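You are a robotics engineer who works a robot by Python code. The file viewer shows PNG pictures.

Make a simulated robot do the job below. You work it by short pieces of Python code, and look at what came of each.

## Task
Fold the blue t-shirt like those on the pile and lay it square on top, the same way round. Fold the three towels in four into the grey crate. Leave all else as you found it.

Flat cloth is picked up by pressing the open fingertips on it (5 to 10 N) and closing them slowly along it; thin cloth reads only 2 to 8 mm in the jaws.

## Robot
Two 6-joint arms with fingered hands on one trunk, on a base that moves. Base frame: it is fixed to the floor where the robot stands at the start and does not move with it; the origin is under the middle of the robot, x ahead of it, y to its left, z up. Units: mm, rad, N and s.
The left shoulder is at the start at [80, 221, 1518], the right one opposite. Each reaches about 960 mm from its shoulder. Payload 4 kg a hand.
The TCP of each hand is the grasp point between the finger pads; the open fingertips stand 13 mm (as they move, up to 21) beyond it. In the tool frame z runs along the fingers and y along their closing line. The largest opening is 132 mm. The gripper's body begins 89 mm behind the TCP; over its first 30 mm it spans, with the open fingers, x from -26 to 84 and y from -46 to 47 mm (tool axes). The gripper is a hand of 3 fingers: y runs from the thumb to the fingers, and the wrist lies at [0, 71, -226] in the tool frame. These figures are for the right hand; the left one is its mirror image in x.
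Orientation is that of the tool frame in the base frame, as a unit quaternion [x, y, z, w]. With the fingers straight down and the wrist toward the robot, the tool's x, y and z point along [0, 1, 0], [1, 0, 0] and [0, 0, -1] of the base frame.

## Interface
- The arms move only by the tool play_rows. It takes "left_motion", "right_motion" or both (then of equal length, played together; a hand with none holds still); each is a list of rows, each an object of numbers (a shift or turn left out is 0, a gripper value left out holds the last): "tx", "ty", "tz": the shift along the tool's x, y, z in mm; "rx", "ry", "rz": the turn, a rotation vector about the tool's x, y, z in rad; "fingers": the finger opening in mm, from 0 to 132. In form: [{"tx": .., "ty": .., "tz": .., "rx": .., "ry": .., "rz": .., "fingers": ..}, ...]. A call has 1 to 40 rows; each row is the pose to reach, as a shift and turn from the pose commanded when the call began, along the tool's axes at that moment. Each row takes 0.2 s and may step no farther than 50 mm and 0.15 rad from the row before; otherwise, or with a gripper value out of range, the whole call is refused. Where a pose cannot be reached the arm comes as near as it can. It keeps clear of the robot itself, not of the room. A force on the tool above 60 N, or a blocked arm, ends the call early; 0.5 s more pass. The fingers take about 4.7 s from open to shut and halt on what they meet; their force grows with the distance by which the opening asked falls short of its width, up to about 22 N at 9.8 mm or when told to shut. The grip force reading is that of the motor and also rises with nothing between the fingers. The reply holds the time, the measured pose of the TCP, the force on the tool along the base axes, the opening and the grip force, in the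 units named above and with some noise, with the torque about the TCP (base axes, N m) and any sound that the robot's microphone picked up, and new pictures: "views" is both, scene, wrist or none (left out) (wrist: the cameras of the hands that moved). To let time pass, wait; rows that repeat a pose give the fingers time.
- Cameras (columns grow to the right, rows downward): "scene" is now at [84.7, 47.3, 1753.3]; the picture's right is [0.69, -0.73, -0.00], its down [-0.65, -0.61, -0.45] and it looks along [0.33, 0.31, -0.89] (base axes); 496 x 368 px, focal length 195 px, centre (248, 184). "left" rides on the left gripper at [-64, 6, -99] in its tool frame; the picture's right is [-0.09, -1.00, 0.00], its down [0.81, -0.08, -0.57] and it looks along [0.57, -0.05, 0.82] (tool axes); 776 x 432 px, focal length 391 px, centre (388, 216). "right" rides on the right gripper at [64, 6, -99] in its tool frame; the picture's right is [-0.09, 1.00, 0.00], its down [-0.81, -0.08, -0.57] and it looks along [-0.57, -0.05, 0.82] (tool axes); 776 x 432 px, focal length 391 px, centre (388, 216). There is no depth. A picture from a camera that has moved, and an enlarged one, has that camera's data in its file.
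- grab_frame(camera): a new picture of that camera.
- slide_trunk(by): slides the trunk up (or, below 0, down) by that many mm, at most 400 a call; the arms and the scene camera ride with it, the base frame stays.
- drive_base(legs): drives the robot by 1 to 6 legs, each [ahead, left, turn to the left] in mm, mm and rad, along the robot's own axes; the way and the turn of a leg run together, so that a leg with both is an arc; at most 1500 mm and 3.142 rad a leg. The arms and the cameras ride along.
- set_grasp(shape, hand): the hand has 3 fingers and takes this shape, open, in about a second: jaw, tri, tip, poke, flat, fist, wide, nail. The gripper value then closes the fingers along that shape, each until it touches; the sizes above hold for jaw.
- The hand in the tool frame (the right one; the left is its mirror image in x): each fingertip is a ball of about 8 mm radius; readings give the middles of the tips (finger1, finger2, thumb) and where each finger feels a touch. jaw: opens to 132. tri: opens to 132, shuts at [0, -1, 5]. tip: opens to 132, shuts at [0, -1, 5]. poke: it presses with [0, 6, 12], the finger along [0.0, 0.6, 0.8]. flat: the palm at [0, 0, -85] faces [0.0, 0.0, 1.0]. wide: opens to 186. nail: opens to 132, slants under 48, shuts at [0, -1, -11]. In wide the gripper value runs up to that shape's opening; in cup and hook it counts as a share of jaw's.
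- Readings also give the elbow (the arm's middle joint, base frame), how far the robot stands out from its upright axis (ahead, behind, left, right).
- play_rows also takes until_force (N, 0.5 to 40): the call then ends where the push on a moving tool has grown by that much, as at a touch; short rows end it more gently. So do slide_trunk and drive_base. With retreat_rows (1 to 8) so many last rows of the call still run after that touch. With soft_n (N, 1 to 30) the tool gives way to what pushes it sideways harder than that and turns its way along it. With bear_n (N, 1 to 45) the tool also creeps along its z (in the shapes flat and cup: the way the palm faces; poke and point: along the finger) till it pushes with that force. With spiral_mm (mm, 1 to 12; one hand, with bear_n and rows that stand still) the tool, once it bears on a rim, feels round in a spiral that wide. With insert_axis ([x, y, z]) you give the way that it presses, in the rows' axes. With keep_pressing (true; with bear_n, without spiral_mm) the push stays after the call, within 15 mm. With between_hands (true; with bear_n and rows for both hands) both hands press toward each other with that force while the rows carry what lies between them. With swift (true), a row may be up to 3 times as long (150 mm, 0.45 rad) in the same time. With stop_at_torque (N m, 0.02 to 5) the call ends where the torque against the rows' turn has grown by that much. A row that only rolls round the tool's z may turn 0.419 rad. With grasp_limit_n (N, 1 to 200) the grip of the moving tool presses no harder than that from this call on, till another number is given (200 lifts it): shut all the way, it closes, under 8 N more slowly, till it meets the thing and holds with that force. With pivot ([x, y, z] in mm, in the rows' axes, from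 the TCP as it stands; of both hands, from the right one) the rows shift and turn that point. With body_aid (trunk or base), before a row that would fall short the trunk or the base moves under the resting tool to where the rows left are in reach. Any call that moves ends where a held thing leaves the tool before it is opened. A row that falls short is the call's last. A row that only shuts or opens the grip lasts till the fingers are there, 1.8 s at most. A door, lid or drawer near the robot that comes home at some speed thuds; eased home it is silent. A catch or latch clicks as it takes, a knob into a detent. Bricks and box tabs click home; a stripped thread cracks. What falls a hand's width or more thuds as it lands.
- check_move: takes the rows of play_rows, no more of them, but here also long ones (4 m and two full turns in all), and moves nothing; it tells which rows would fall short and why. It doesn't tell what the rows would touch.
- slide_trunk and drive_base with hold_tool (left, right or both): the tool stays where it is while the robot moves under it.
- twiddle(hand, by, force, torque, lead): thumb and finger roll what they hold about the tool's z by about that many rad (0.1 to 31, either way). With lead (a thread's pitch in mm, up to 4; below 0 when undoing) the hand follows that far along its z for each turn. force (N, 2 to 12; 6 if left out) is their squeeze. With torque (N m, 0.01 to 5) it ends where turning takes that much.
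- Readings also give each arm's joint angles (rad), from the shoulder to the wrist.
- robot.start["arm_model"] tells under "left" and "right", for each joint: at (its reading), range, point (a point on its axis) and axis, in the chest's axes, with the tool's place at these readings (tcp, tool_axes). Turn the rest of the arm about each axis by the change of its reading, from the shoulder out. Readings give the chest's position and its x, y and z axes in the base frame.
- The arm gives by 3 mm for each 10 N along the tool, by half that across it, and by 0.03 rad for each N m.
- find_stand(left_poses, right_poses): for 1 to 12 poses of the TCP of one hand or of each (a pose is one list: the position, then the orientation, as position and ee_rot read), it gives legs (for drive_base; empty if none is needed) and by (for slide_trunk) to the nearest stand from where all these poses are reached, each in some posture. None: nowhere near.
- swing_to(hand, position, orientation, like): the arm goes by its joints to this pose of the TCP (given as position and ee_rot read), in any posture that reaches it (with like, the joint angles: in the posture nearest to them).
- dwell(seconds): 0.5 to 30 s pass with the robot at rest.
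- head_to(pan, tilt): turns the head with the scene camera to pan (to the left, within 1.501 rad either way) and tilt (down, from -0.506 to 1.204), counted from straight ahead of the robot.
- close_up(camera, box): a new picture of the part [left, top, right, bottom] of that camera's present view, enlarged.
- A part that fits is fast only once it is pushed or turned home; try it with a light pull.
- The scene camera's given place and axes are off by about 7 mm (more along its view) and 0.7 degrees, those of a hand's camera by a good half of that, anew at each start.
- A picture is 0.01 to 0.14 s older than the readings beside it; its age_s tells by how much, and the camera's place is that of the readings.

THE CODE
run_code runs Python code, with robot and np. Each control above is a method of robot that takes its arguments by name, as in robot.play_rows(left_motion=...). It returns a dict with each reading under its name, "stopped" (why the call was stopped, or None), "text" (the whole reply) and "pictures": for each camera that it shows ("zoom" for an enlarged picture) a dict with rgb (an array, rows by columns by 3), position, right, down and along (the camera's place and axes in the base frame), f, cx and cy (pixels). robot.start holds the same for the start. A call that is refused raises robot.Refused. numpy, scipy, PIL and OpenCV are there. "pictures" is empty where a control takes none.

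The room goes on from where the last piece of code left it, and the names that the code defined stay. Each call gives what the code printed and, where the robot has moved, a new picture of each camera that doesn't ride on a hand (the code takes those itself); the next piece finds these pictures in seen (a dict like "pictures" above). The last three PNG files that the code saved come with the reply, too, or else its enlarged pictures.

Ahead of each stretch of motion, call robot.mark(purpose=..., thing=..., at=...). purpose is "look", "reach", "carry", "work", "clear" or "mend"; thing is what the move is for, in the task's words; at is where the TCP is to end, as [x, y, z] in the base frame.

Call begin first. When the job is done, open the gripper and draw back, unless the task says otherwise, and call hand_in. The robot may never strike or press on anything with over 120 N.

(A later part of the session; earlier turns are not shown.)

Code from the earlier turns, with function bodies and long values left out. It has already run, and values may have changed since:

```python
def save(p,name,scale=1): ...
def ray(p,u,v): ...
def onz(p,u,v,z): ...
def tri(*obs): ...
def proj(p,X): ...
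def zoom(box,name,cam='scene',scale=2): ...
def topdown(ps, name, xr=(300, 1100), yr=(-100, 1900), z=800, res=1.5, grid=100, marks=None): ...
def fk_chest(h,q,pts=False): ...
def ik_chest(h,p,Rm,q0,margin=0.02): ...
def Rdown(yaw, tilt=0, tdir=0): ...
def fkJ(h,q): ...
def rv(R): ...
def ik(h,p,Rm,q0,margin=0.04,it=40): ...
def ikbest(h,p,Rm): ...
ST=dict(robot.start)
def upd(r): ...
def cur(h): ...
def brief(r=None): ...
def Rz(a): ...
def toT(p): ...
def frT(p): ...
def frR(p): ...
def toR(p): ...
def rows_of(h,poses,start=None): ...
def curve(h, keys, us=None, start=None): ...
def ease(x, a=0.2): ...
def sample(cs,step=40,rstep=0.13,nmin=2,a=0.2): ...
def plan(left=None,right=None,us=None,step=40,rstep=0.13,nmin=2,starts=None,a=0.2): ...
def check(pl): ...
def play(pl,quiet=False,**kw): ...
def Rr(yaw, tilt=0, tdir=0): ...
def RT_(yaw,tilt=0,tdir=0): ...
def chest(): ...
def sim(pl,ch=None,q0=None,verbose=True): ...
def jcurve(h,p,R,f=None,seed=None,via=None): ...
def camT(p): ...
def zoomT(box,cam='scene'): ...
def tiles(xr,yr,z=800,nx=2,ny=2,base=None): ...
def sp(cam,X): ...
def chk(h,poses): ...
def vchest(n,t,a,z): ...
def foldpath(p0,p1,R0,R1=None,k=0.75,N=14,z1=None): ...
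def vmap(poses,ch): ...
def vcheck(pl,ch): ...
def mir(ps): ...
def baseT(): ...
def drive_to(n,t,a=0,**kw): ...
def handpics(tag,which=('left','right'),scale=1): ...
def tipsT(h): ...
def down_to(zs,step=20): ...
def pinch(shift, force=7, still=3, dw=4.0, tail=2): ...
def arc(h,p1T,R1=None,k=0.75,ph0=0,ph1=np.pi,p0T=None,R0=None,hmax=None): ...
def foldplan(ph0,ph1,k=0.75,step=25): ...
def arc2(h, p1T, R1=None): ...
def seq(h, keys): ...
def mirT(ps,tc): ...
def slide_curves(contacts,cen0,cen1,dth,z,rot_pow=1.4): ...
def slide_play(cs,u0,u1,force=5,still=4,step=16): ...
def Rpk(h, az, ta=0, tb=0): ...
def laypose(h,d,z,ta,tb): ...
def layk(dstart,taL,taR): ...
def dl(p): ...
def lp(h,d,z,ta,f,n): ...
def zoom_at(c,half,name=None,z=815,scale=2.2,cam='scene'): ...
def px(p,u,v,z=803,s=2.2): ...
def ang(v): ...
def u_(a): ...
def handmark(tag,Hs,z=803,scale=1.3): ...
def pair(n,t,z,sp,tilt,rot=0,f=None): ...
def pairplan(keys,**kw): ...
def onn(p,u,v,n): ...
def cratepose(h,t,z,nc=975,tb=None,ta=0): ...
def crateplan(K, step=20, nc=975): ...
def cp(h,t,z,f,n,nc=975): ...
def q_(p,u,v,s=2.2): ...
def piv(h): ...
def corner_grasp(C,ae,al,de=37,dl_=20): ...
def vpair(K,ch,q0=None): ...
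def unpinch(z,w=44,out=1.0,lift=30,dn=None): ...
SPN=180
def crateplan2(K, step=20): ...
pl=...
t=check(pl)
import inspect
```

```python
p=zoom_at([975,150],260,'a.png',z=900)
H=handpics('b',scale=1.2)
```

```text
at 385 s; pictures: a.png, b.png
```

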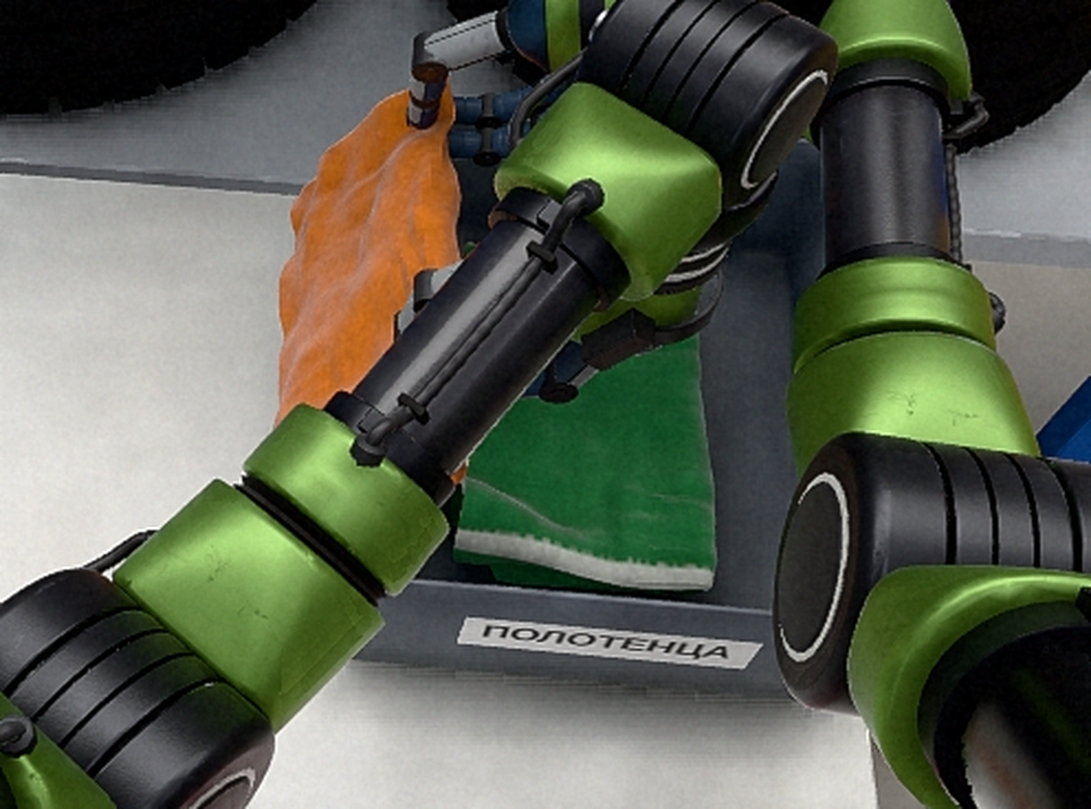

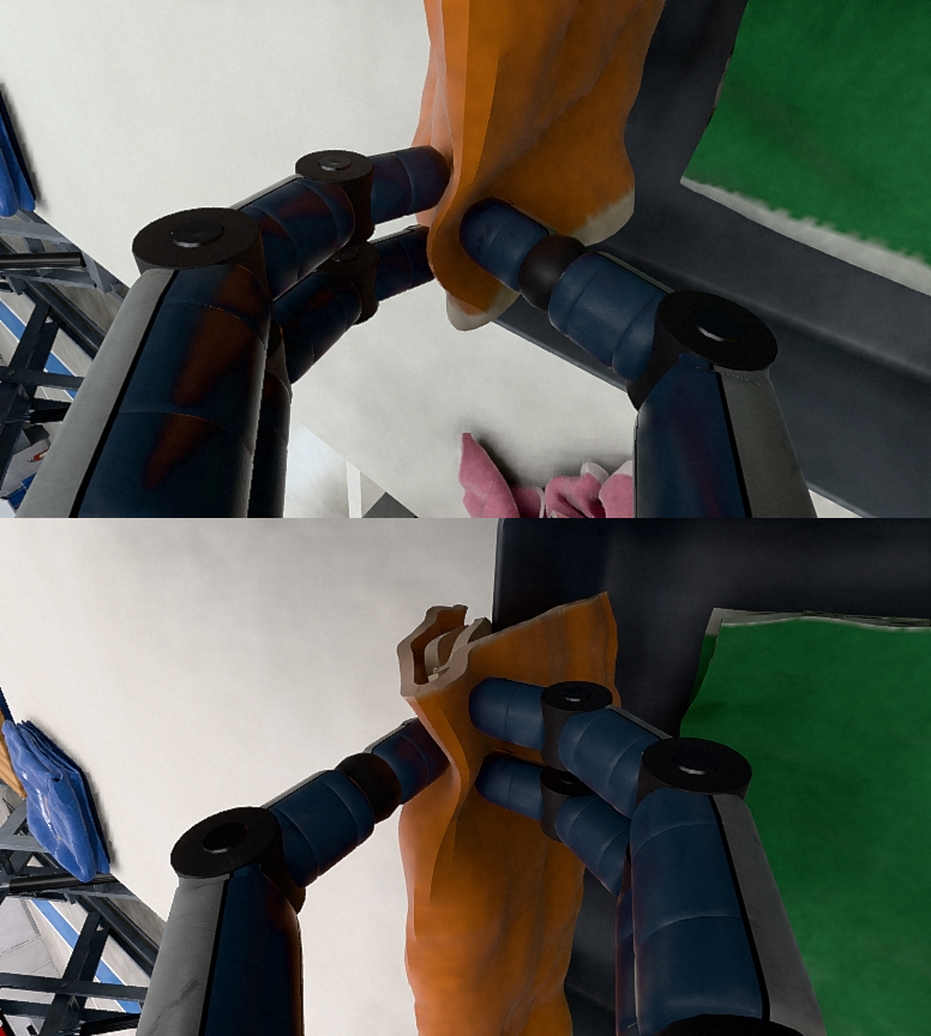

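```python
pl=crateplan([(200,1020,.21,.10,.42),(165,1060,.22,.15,.25),(140,1045,.22,.14,.28),(150,1005,.2,.08,.45),(172,988,.2,.05,.58)],14)
c=check(pl);print(c[:300],len(pl['left']))
if c.startswith('every'):
    robot.mark(purpose='mend',thing='orange towel',at=frT([975,172,988]).tolist())
    play(pl)
    p=zoom_at([975,150],260,'a.png',z=900)
    H=handpics('b',scale=1.2)
```

```text
left hand would fall short: row 13, 14 (row 13: the arm would meet the other arm; short by 14.0 mm and 0.0 rad; the last pose is in reach with the trunk moved by -100.0 mm; with body_aid the robot looks for a place from which the rows are in reach)
left fingertips at the last pose, as now bent (base 25
at 385 s; pictures: scene
```

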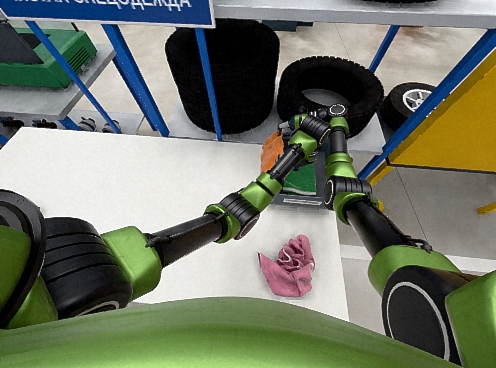

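```python
for K in [[(200,1020,.21,.10,.42),(170,1060,.22,.15,.2),(150,1045,.22,.14,.2),(160,1005,.2,.08,.35),(185,985,.2,.05,.52)],
          [(200,1020,.21,.10,.42),(170,1060,.22,.15,.15),(150,1045,.22,.14,.12),(160,1005,.2,.08,.25),(185,985,.2,.05,.45)],
          [(200,1020,.21,.10,.42),(175,1060,.22,.15,.25),(160,1045,.22,.12,.25),(170,1005,.2,.06,.4),(190,985,.2,.05,.55)]]:
    pl=crateplan(K,14);c=check(pl);print(c[:200],len(pl['left']))
```

```text
left hand would fall short: row 14, 15 (row 14: the arm would meet the other arm; short by 13.0 mm and 0.0 rad; another posture of the arm reaches the last pose; with body_aid the robot looks for a pl 26
left hand would fall short: row 15, 16, 17 (row 15: the arm would meet the other arm; short by 4.0 mm and 0.017 rad; another posture of the arm reaches the last pose; with body_aid the robot looks for 29
every row is in reach
left fingertips at the last pose, as now bent (base frame): [[835.0, 384.0, 988.0], [812.0, 379.0, 987.0], [828.0, 364.0, 981.0]]
right fingertips at the last pose, as now bent ( 23
at 385 s; pictures: scene
```

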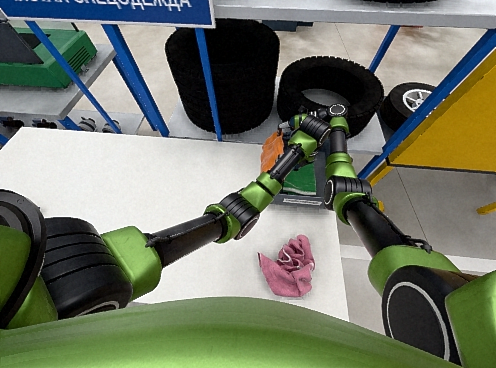

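```python
robot.mark(purpose='mend',thing='orange towel',at=frT([975,190,985]).tolist())
play(pl)
p=zoom_at([975,150],260,'a.png',z=900)
H=handpics('b',scale=1.2)
```

```text
left pos [825.8 371.2 984.7] T [885.1 190.5 984.7] F [0.3, 1.0, 0.3] w 11.2 gf 22.3 q [-0.686, 0.695, 0.0, 1.239, 0.086, -1.796, 2.283]
right pos [1001.7  408.9  985.5] T [1065.   190.6  985.5] F [-1.8, -2.6, -0.1] w 12.6 gf 21.7 q [0.096, 0.757, 0.0, 0.906, 1.253, -1.628, 1.436]
t 389.8 base [255.6, 359.9, 0.205] chest z 1393.8
at 391 s; pictures: scene, a.png, b.png
```

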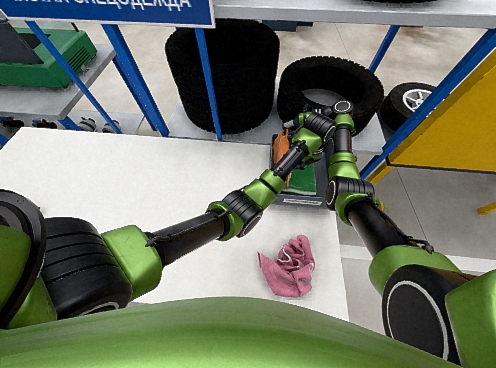

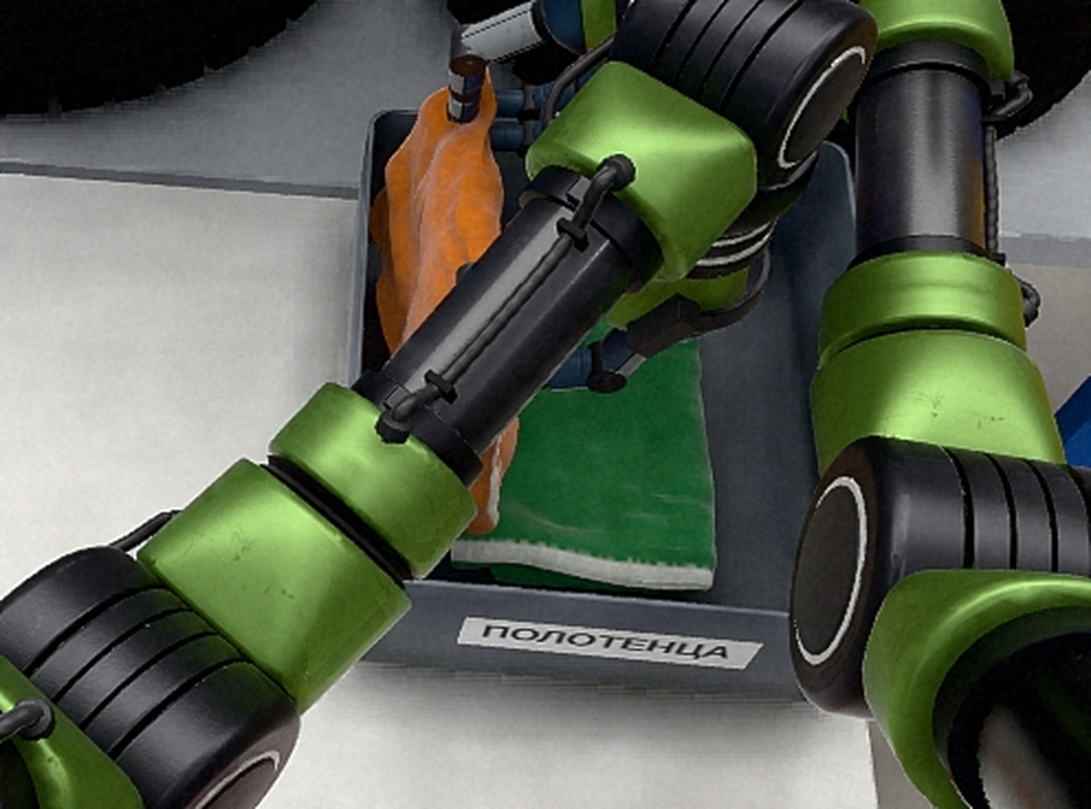

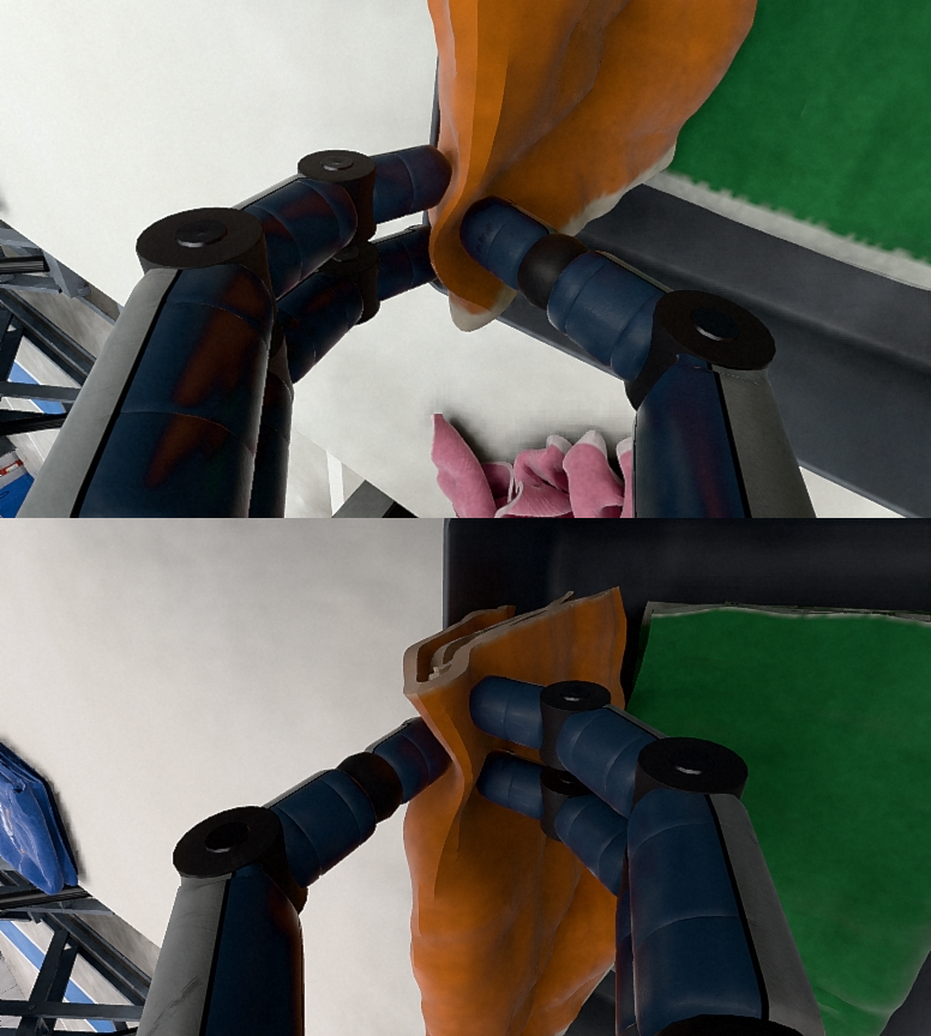

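```python
for z in(835,845):
    print(z,'R lead',onz(H['right'],620/1.2,(588-518)/1.2,z).round(),'R 2nd',onz(H['right'],573/1.2,(592-518)/1.2,z).round(),'R 3rd',onz(H['right'],515/1.2,(606-518)/1.2,z).round(),'L lead',onz(H['left'],672/1.2,160/1.2,z).round(), 'L lead mid',onz(H['left'],752/1.2,20/1.2,z).round())
print('green far-left',onz(H['right'],651/1.2,(603-518)/1.2,818).round(),'green near',onz(H['left'],650/1.2,180/1.2,818).round())
zr=zoomT([300,0,600,200],'right');save(zr,'a.png',1.5)
zl=zoomT([380,0,700,260],'left');save(zl,'b.png',1.5)
```

```text
835 R lead [1097.  197.  835.] R 2nd [1094.  219.  835.] R 3rd [1086.  251.  835.] L lead [875. 162. 835.] L lead mid [937. 152. 835.]
845 R lead [1098.  194.  845.] R 2nd [1095.  216.  845.] R 3rd [1087.  246.  845.] L lead [878. 161. 845.] L lead mid [937. 152. 845.]
green far-left [1090.  185.  818.] green near [857. 170. 818.]
at 391 s; pictures: a.png, b.png
```

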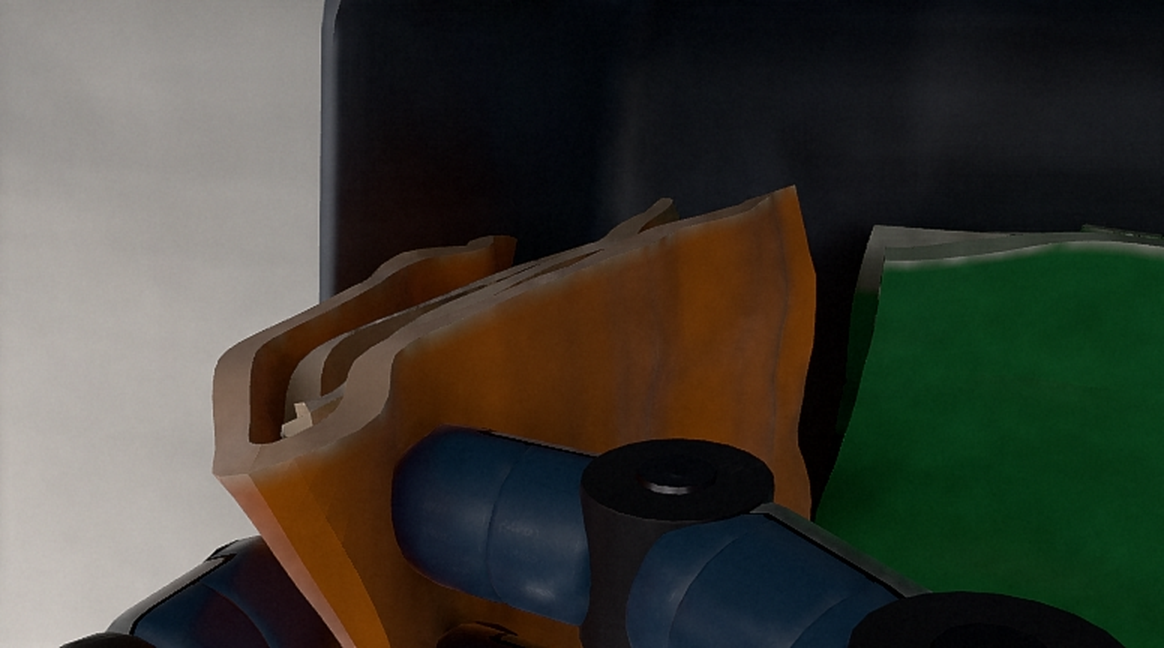

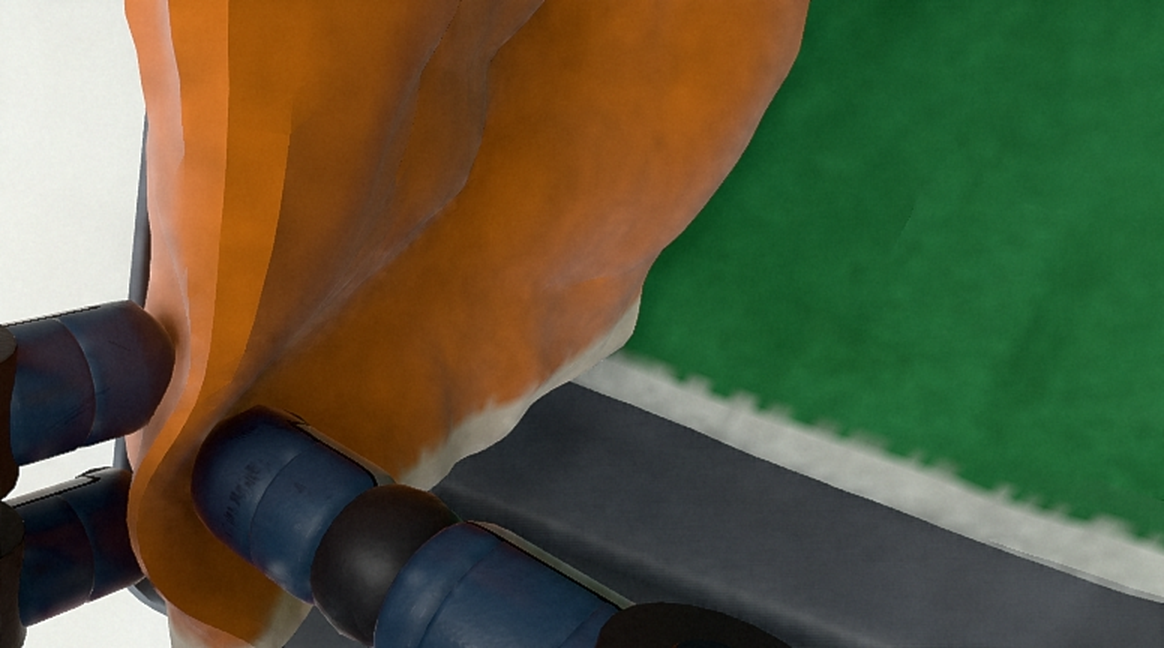

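```python
pl=crateplan([(208,980,.2,.05,.6),(216,972,.2,.05,.6),(198,954,.2,.04,.58),(163,932,.2,.03,.5),(101,886,.22,0,.28),(43,853,.25,0,.03)],13)
c=check(pl);print(c[:200],len(pl['left']))
if c.startswith('every'):
    robot.mark(purpose='carry',thing='orange towel',at=frT([975,43,853]).tolist())
    play(pl)
    p=zoom_at([975,130],230,'a.png',z=850)
    H=handpics('b',scale=1.2)
```

```text
every row is in reach
left fingertips at the last pose, as now bent (base frame): [[866.0, 240.0, 849.0], [843.0, 234.0, 849.0], [858.0, 219.0, 852.0]]
right fingertips at the last pose, as now bent ( 28
left pos [856.9 226.5 853.1] T [885.3  42.5 853.1] F [0.3, -0.7, 0.7] w 10.8 gf 22.0 q [-0.709, 0.789, 0.0, 0.677, 0.565, -1.061, 2.105]
right pos [1033.3  265.6  852.5] T [1066.    43.8  852.5] F [-3.5, -0.1, 1.6] w 12.2 gf 22.2 q [0.178, 0.719, 0.0, 0.77, 0.773, -1.45, 1.206]
t 396.6 base [255.6, 359.9, 0.205] chest z 1393.8
at 398 s; pictures: scene, a.png, b.png
```

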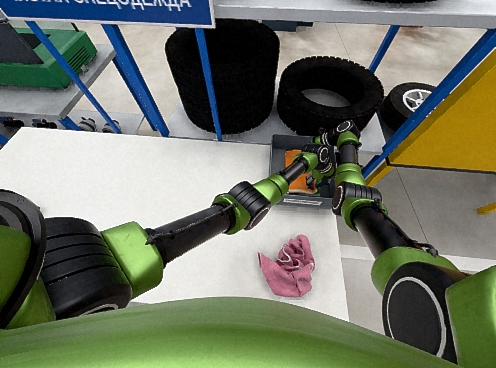

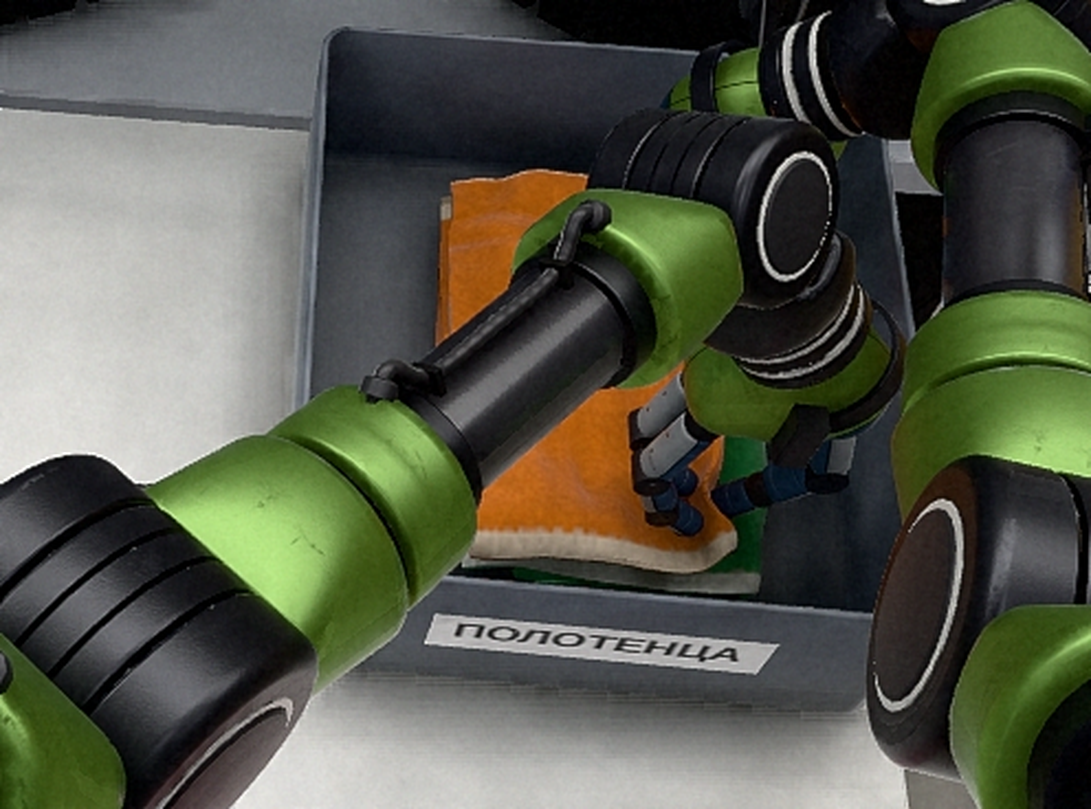

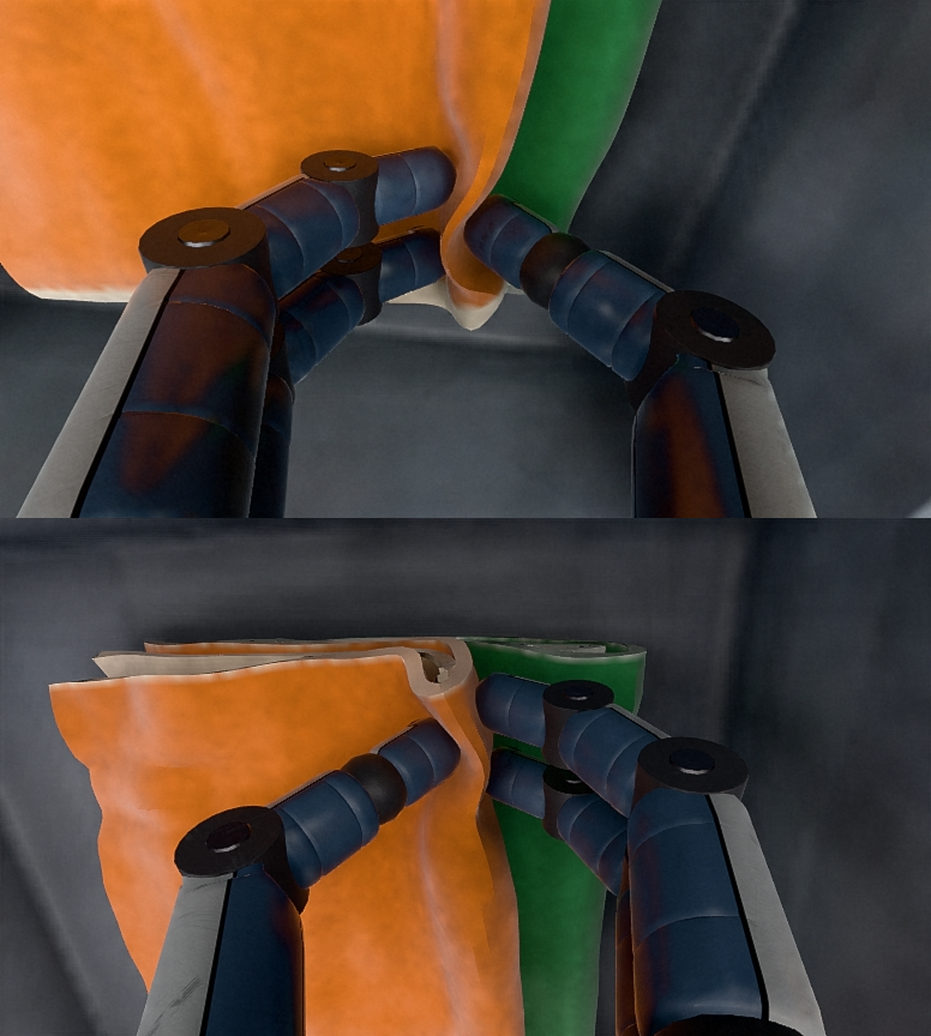

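```python
R_=H['right']
for nm,u,v,z in[('top',50,684,838),('2nd',93,658,832),('3rd',146,643,824),('green R',645,655,818)]:
    print(nm,onz(R_,u/1.2,(v-518)/1.2,z).round())
print('green R near',onz(H['left'],572/1.2,230/1.2,815).round(),px(p,760,575,815).round(),'orange near left',px(p,470,555,835).round(),px(p,452,182,835).round())
zr=zoomT([20,60,300,220],'right');save(zr,'a.png',1.5)
```

```text
top [1090.  160.  838.]
2nd [1096.  150.  832.]
3rd [1098.  139.  824.]
green R [1084.   -9.  818.]
green R near [869.   5. 815.] [871.   7. 815.] orange near left [858. 159. 835.] [1098.  168.  835.]
at 398 s; pictures: a.png
```

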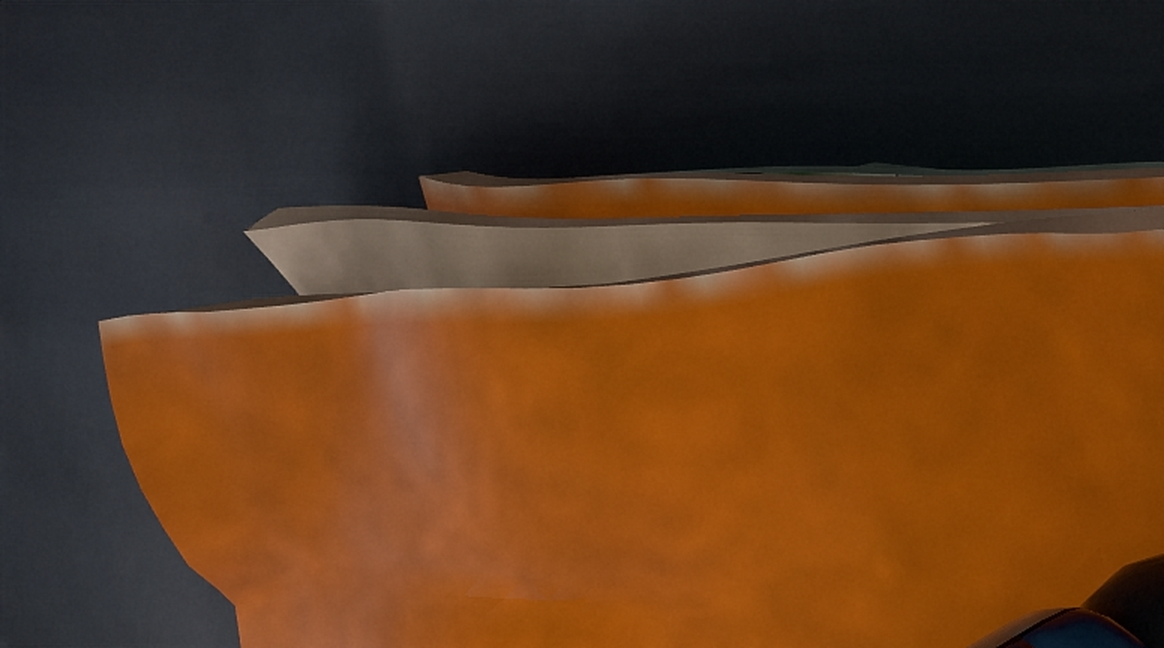

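```python
pl={h:seq(h,[cp(h,30,853,34,6),cp(h,26,863,34,2),cp(h,33,897,34,2),cp(h,55,935,34,2),cp(h,85,960,34,1)]) for h in('left','right')}
c=check(pl);print(c[:200])
st={h:(pl[h][-1][0],pl[h][-1][1]) for h in pl}
pk=zoom_at([560,160],170,'a.png',z=820)
```

```text
left hand would fall short: row 12 (row 12: the arm would meet the other arm; short by 5.0 mm and 0.0 rad; another posture of the arm reaches the last pose; with body_aid the robot looks for a place f
at 398 s; pictures: scene, a.png
```

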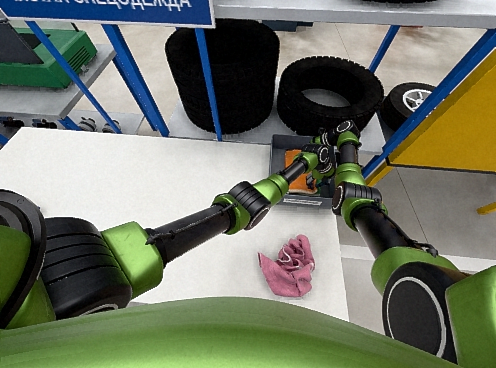

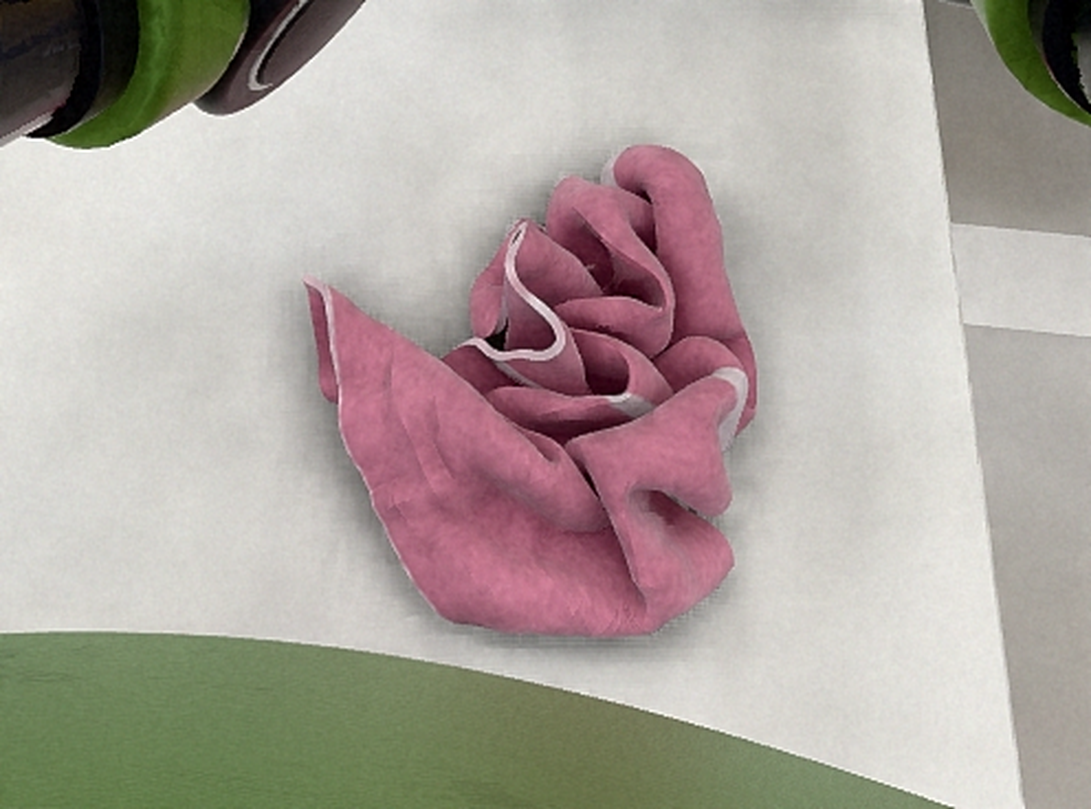

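```python
pl={'left':seq('left',[cp('left',30,853,34,6),cp('left',26,863,34,2),cp('left',42,897,34,2),cp('left',78,935,34,2),cp('left',115,958,34,1)]),
    'right':seq('right',[cp('right',30,853,34,6),cp('right',26,863,34,2),cp('right',30,897,34,2),cp('right',36,935,34,2),cp('right',40,960,34,1)])}
st={h:(pl[h][-1][0],pl[h][-1][1]) for h in pl}
p2=plan(left=[(frT([850,290,1000]),RT_(1.8),None),(frT([720,440,990]),RT_(2.3),None)],right=[(frT([960,20,990]),RT_(-1.8,0.1),None),(frT([760,10,990]),RT_(-2.0),None)],us=[0.5,1],step=46,starts=st)
pl={h:pl[h]+[(p,R,34) for p,R,f in p2[h]] for h in pl}
c=check(pl);print(c[:300],len(pl['left']))
if c.startswith('every'):
    robot.mark(purpose='clear',thing='orange towel',at=frT([720,440,990]).tolist())
    play(pl)
    p=zoom_at([975,110],190,'a.png',z=850)
    H=handpics('b',scale=1.3)
```

```text
right hand would fall short: row 23, 24, 25 (row 23: joint 5 at its end (1 is at the shoulder); short by 9.0 mm and 0.0 rad; the last pose is in reach with the trunk moved by 50.0 mm; with body_aid the robot looks for a place from which the rows are in reach)
left fingertips at the last pose, as now 25
at 398 s; pictures: scene
```

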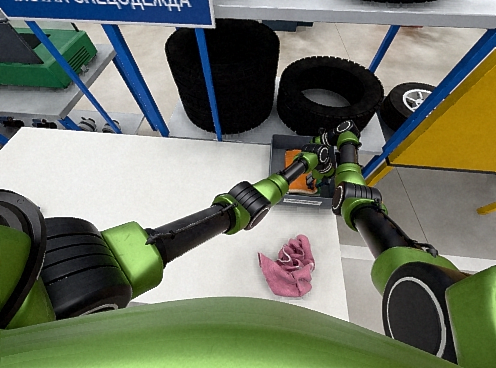

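```python
pl={'left':seq('left',[cp('left',30,853,34,6),cp('left',26,863,34,2),cp('left',42,897,34,2),cp('left',78,935,34,2),cp('left',115,958,34,1)]),
    'right':seq('right',[cp('right',30,853,34,6),cp('right',26,863,34,2),cp('right',30,897,34,2),cp('right',36,935,34,2),cp('right',40,960,34,1)])}
st={h:(pl[h][-1][0],pl[h][-1][1]) for h in pl}
p2=plan(left=[(frT([850,290,1000]),RT_(1.8),None),(frT([720,440,990]),RT_(2.3),None)],right=[(frT([960,10,990]),RT_(-1.8,0.1),None),(frT([780,-70,985]),RT_(-2.25),None)],us=[0.5,1],step=46,starts=st)
pl={h:pl[h]+[(p,R,34) for p,R,f in p2[h]] for h in pl}
c=check(pl);print(c[:300],len(pl['left']))
if c.startswith('every'):
    robot.mark(purpose='clear',thing='orange towel',at=frT([720,440,990]).tolist())
    play(pl)
    p=zoom_at([975,110],190,'a.png',z=850)
    H=handpics('b',scale=1.3)
```

```text
every row is in reach
left fingertips at the last pose, as now bent (base frame): [[612.0, 597.0, 985.0], [598.0, 577.0, 985.0], [620.0, 576.0, 988.0]]
right fingertips at the last pose, as now bent (base frame): [[783.0, 79.0, 980.0], [761.0, 90.0, 980.0], [781.0, 103.0, 983.0]] 25
left pos [612.4 581.8 988.8] T [720.4 441.  988.8] F [-0.6, -1.8, 1.1] w 32.9 gf 0.1 q [-0.084, -0.138, 0.0, 2.431, 0.464, -1.726, 2.592]
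right pos [777.   94.5 983.9] T [779.6 -69.9 983.9] F [-0.1, -0.7, 0.4] w 33.2 gf 0.0 q [0.543, 0.15, 0.0, 2.087, 0.77, -1.991, 2.117]
t 403.9 base [255.6, 359.9, 0.205] chest z 1393.8
at 404 s; pictures: scene, a.png, b.png
```

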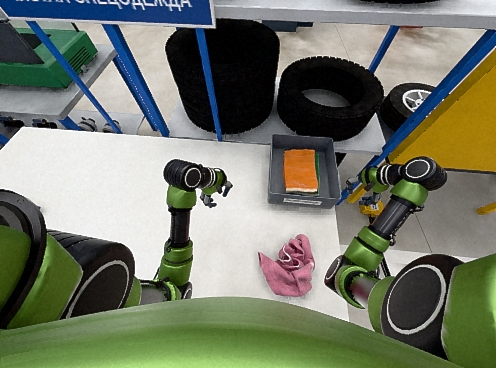

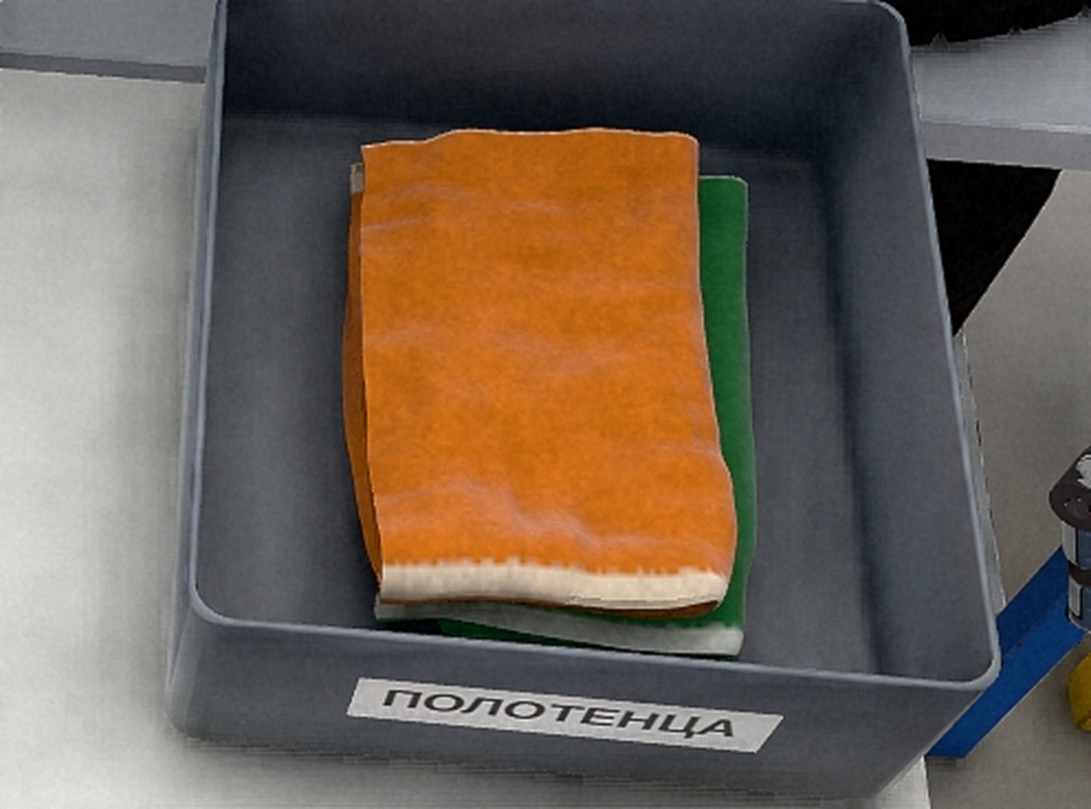

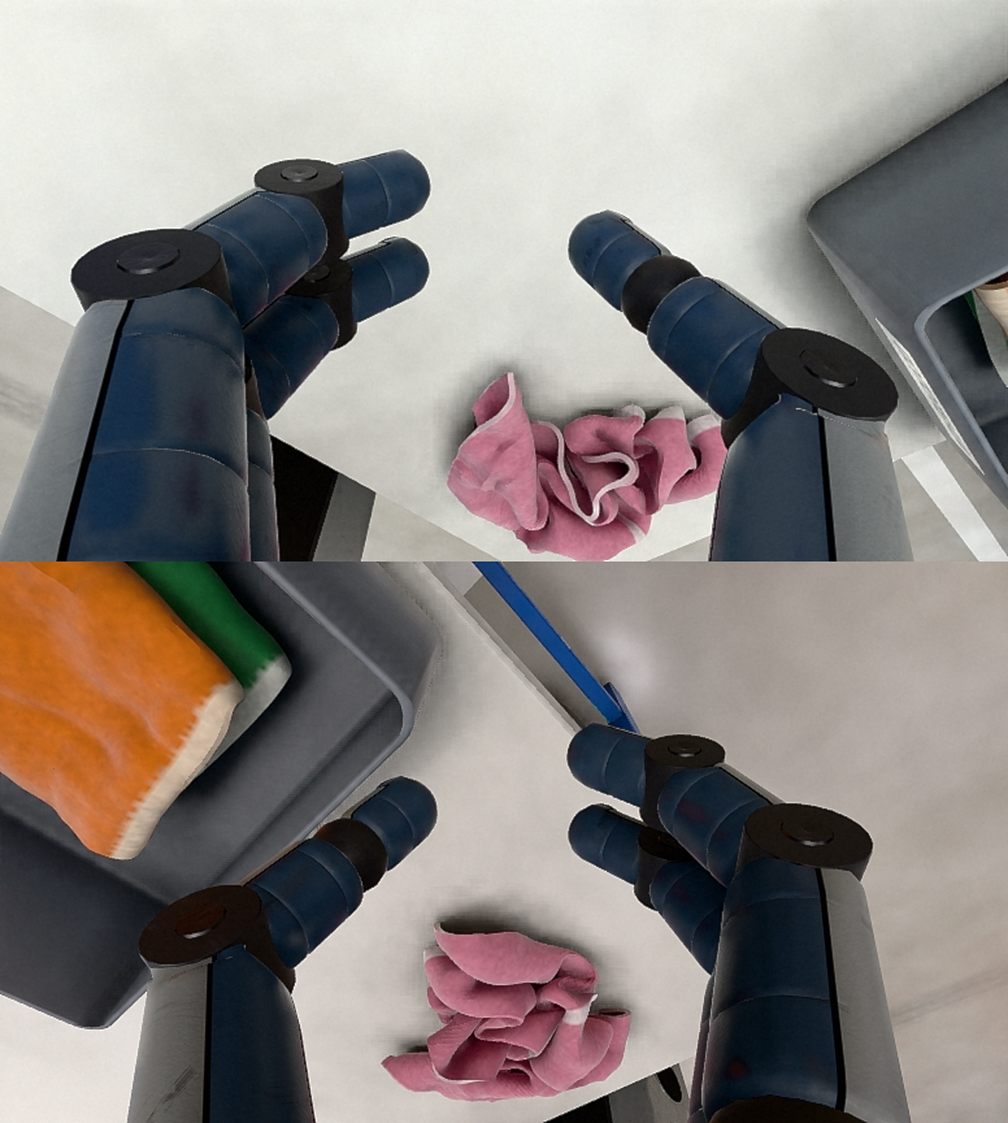

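```python
zl=zoomT([325,270,585,432],'left');save(zl,'a.png',1.6)
zr=zoomT([275,260,505,432],'right');save(zr,'b.png',1.6)
pk=zoom_at([550,160],135,'c.png',z=820,scale=2.4)
print(zl['rgb'].shape,zr['rgb'].shape,pk['rgb'].shape)
```

```text
(432, 776, 3) (432, 776, 3) (368, 496, 3)
at 404 s; pictures: a.png, b.png, c.png
```

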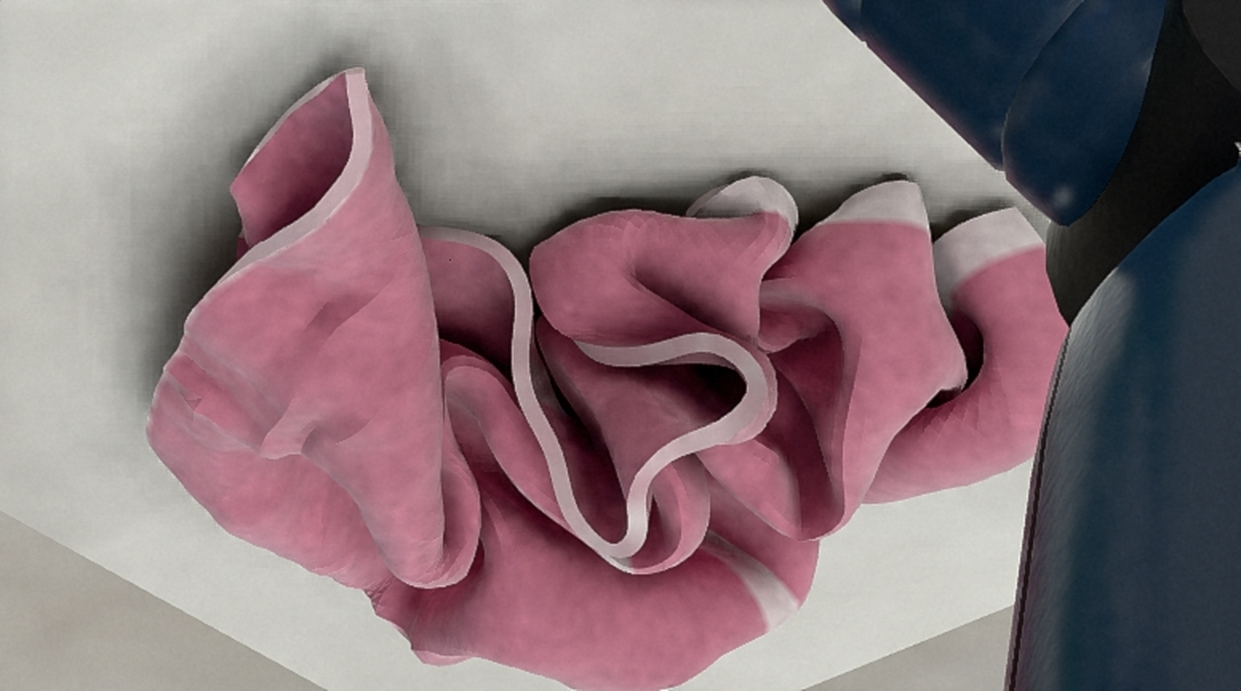

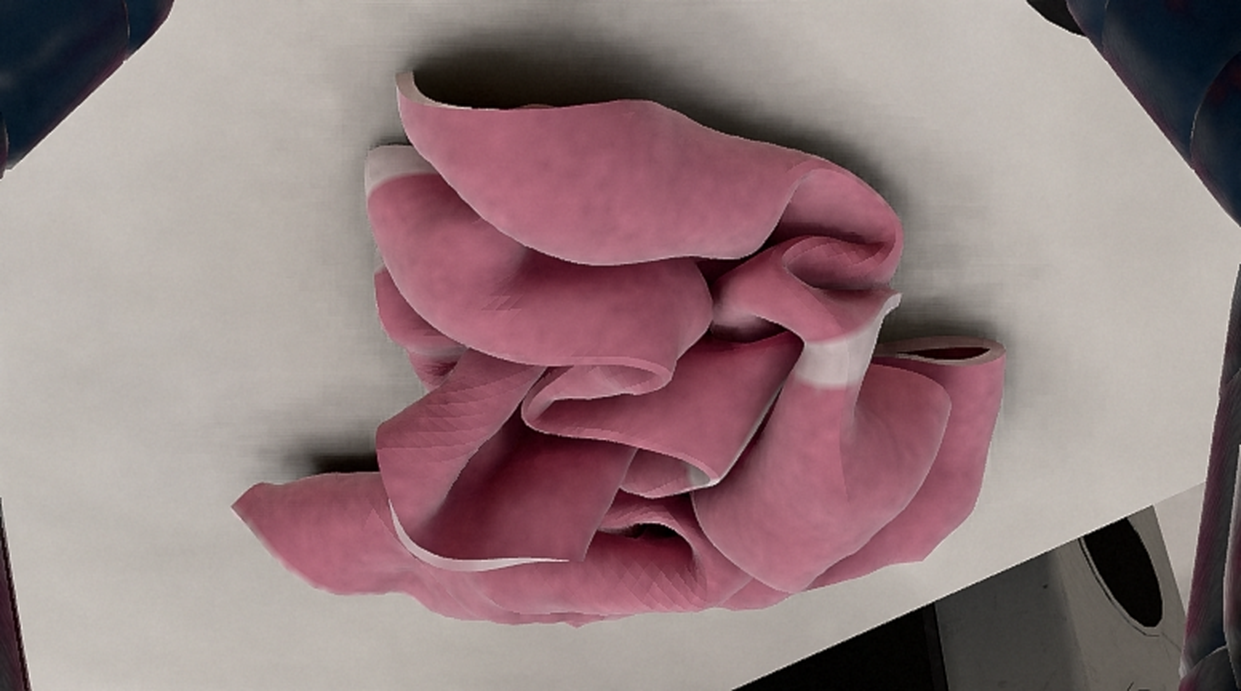

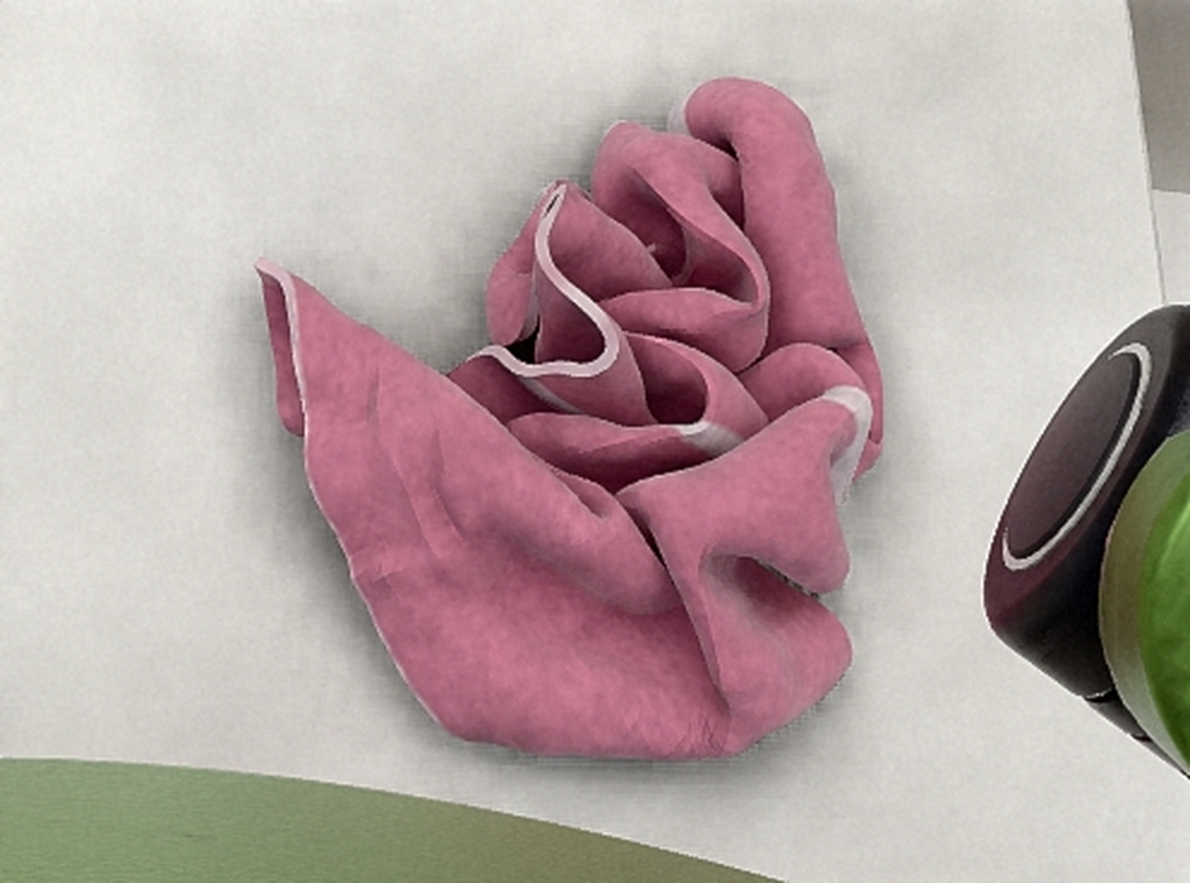

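```python
def L(u,v):return (zl,u/1.6,v/1.6)
def Rc(u,v):return (zr,u/1.6,v/1.6)
def S(u,v):return (pk,u/2.4,v/2.4)
for nm,o in[('P1',[L(355,70),S(258,262),Rc(232,507)]),('C1',[L(231,188),S(286,432)]),('P2',[L(147,428),S(450,738)]),('edge kink',[L(186,330),S(352,578)]),('loop',[S(850,640),Rc(1003,350)]),('near fold',[S(735,752),Rc(975,510)]),('ridge end',[L(440,585),S(660,612)]),('stripe top',[L(625,560),S(612,355)])]:
    x,e=tri(*o);print(nm,x.round(),e)
ts=tiles((400,720),(20,320),z=815,nx=1,ny=1)
topdown(ts,'a.png',(400,720),(0,340),z=815,res=0.35,grid=50)
print(ST.get('stands_out'),[k for k in ST.keys()])
```

```text
P1 [583. 280. 812.] [6.0, 3.9, 3.8]
C1 [528. 268. 812.] [3.0, 3.0]
P2 [437. 209. 809.] [5.2, 5.2]
edge kink [483. 242. 816.] [1.9, 1.9]
loop [482.  67. 807.] [1.3, 1.3]
near fold [443. 110. 820.] [2.5, 2.5]
ridge end [481. 141. 844.] [1.4, 1.4]
stripe top [555. 162. 874.] [1.5, 1.5]
None ['stopped', 'text', 't', 'left_position', 'left_ee_rot', 'left_force', 'left_ft_torque', 'left_width', 'left_gripper_force', 'left_shape', 'left_fingertips', 'left_joint angles', 'left_elbow', 'right_position', 'right_ee_rot', 'right_force', 'right_ft_torque', 'right_width', 'right_gripper_force', 'right_shape', 'right_fingertips', 'right_joint angles', 'right_elbow', 'trunk travel left (down, up)', 'robot x, y, heading', 'stands out', 'chest position', 'chest axes', 'head pan, tilt', 'pictures', 'arm_model', "left joints allow a turn about the tool's z of", "right joints allow a turn about the tool's z of", 'left_mean force', 'right_mean force', 'stopped in row 5 (left hand)', 'stopped in row 6 (left hand)', 'left hand out of reach, approached as far as the arm can']
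at 404 s; pictures: a.png
```

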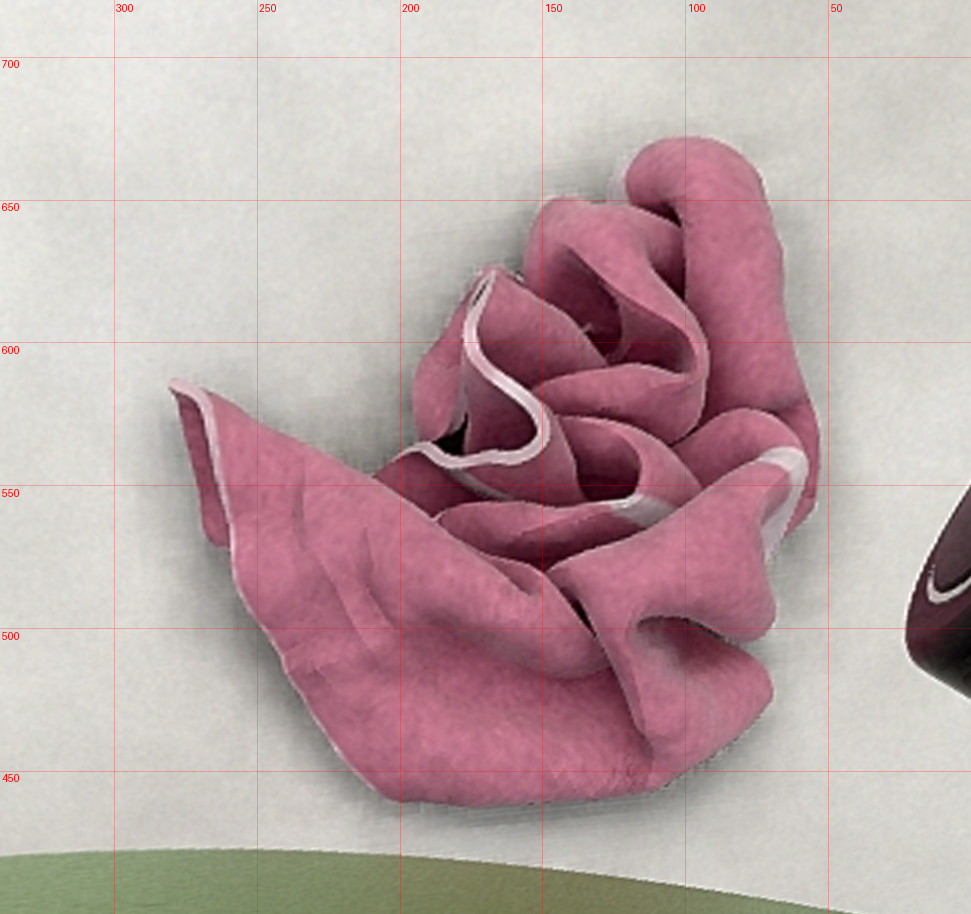

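```python
print(ST['stands out'])
save(robot.grab_frame(camera='scene')['pictures']['scene'],'a.png',2.2)
```

```text
[530.0, 290.0, 300.0, 480.0]
at 404 s; pictures: a.png
```

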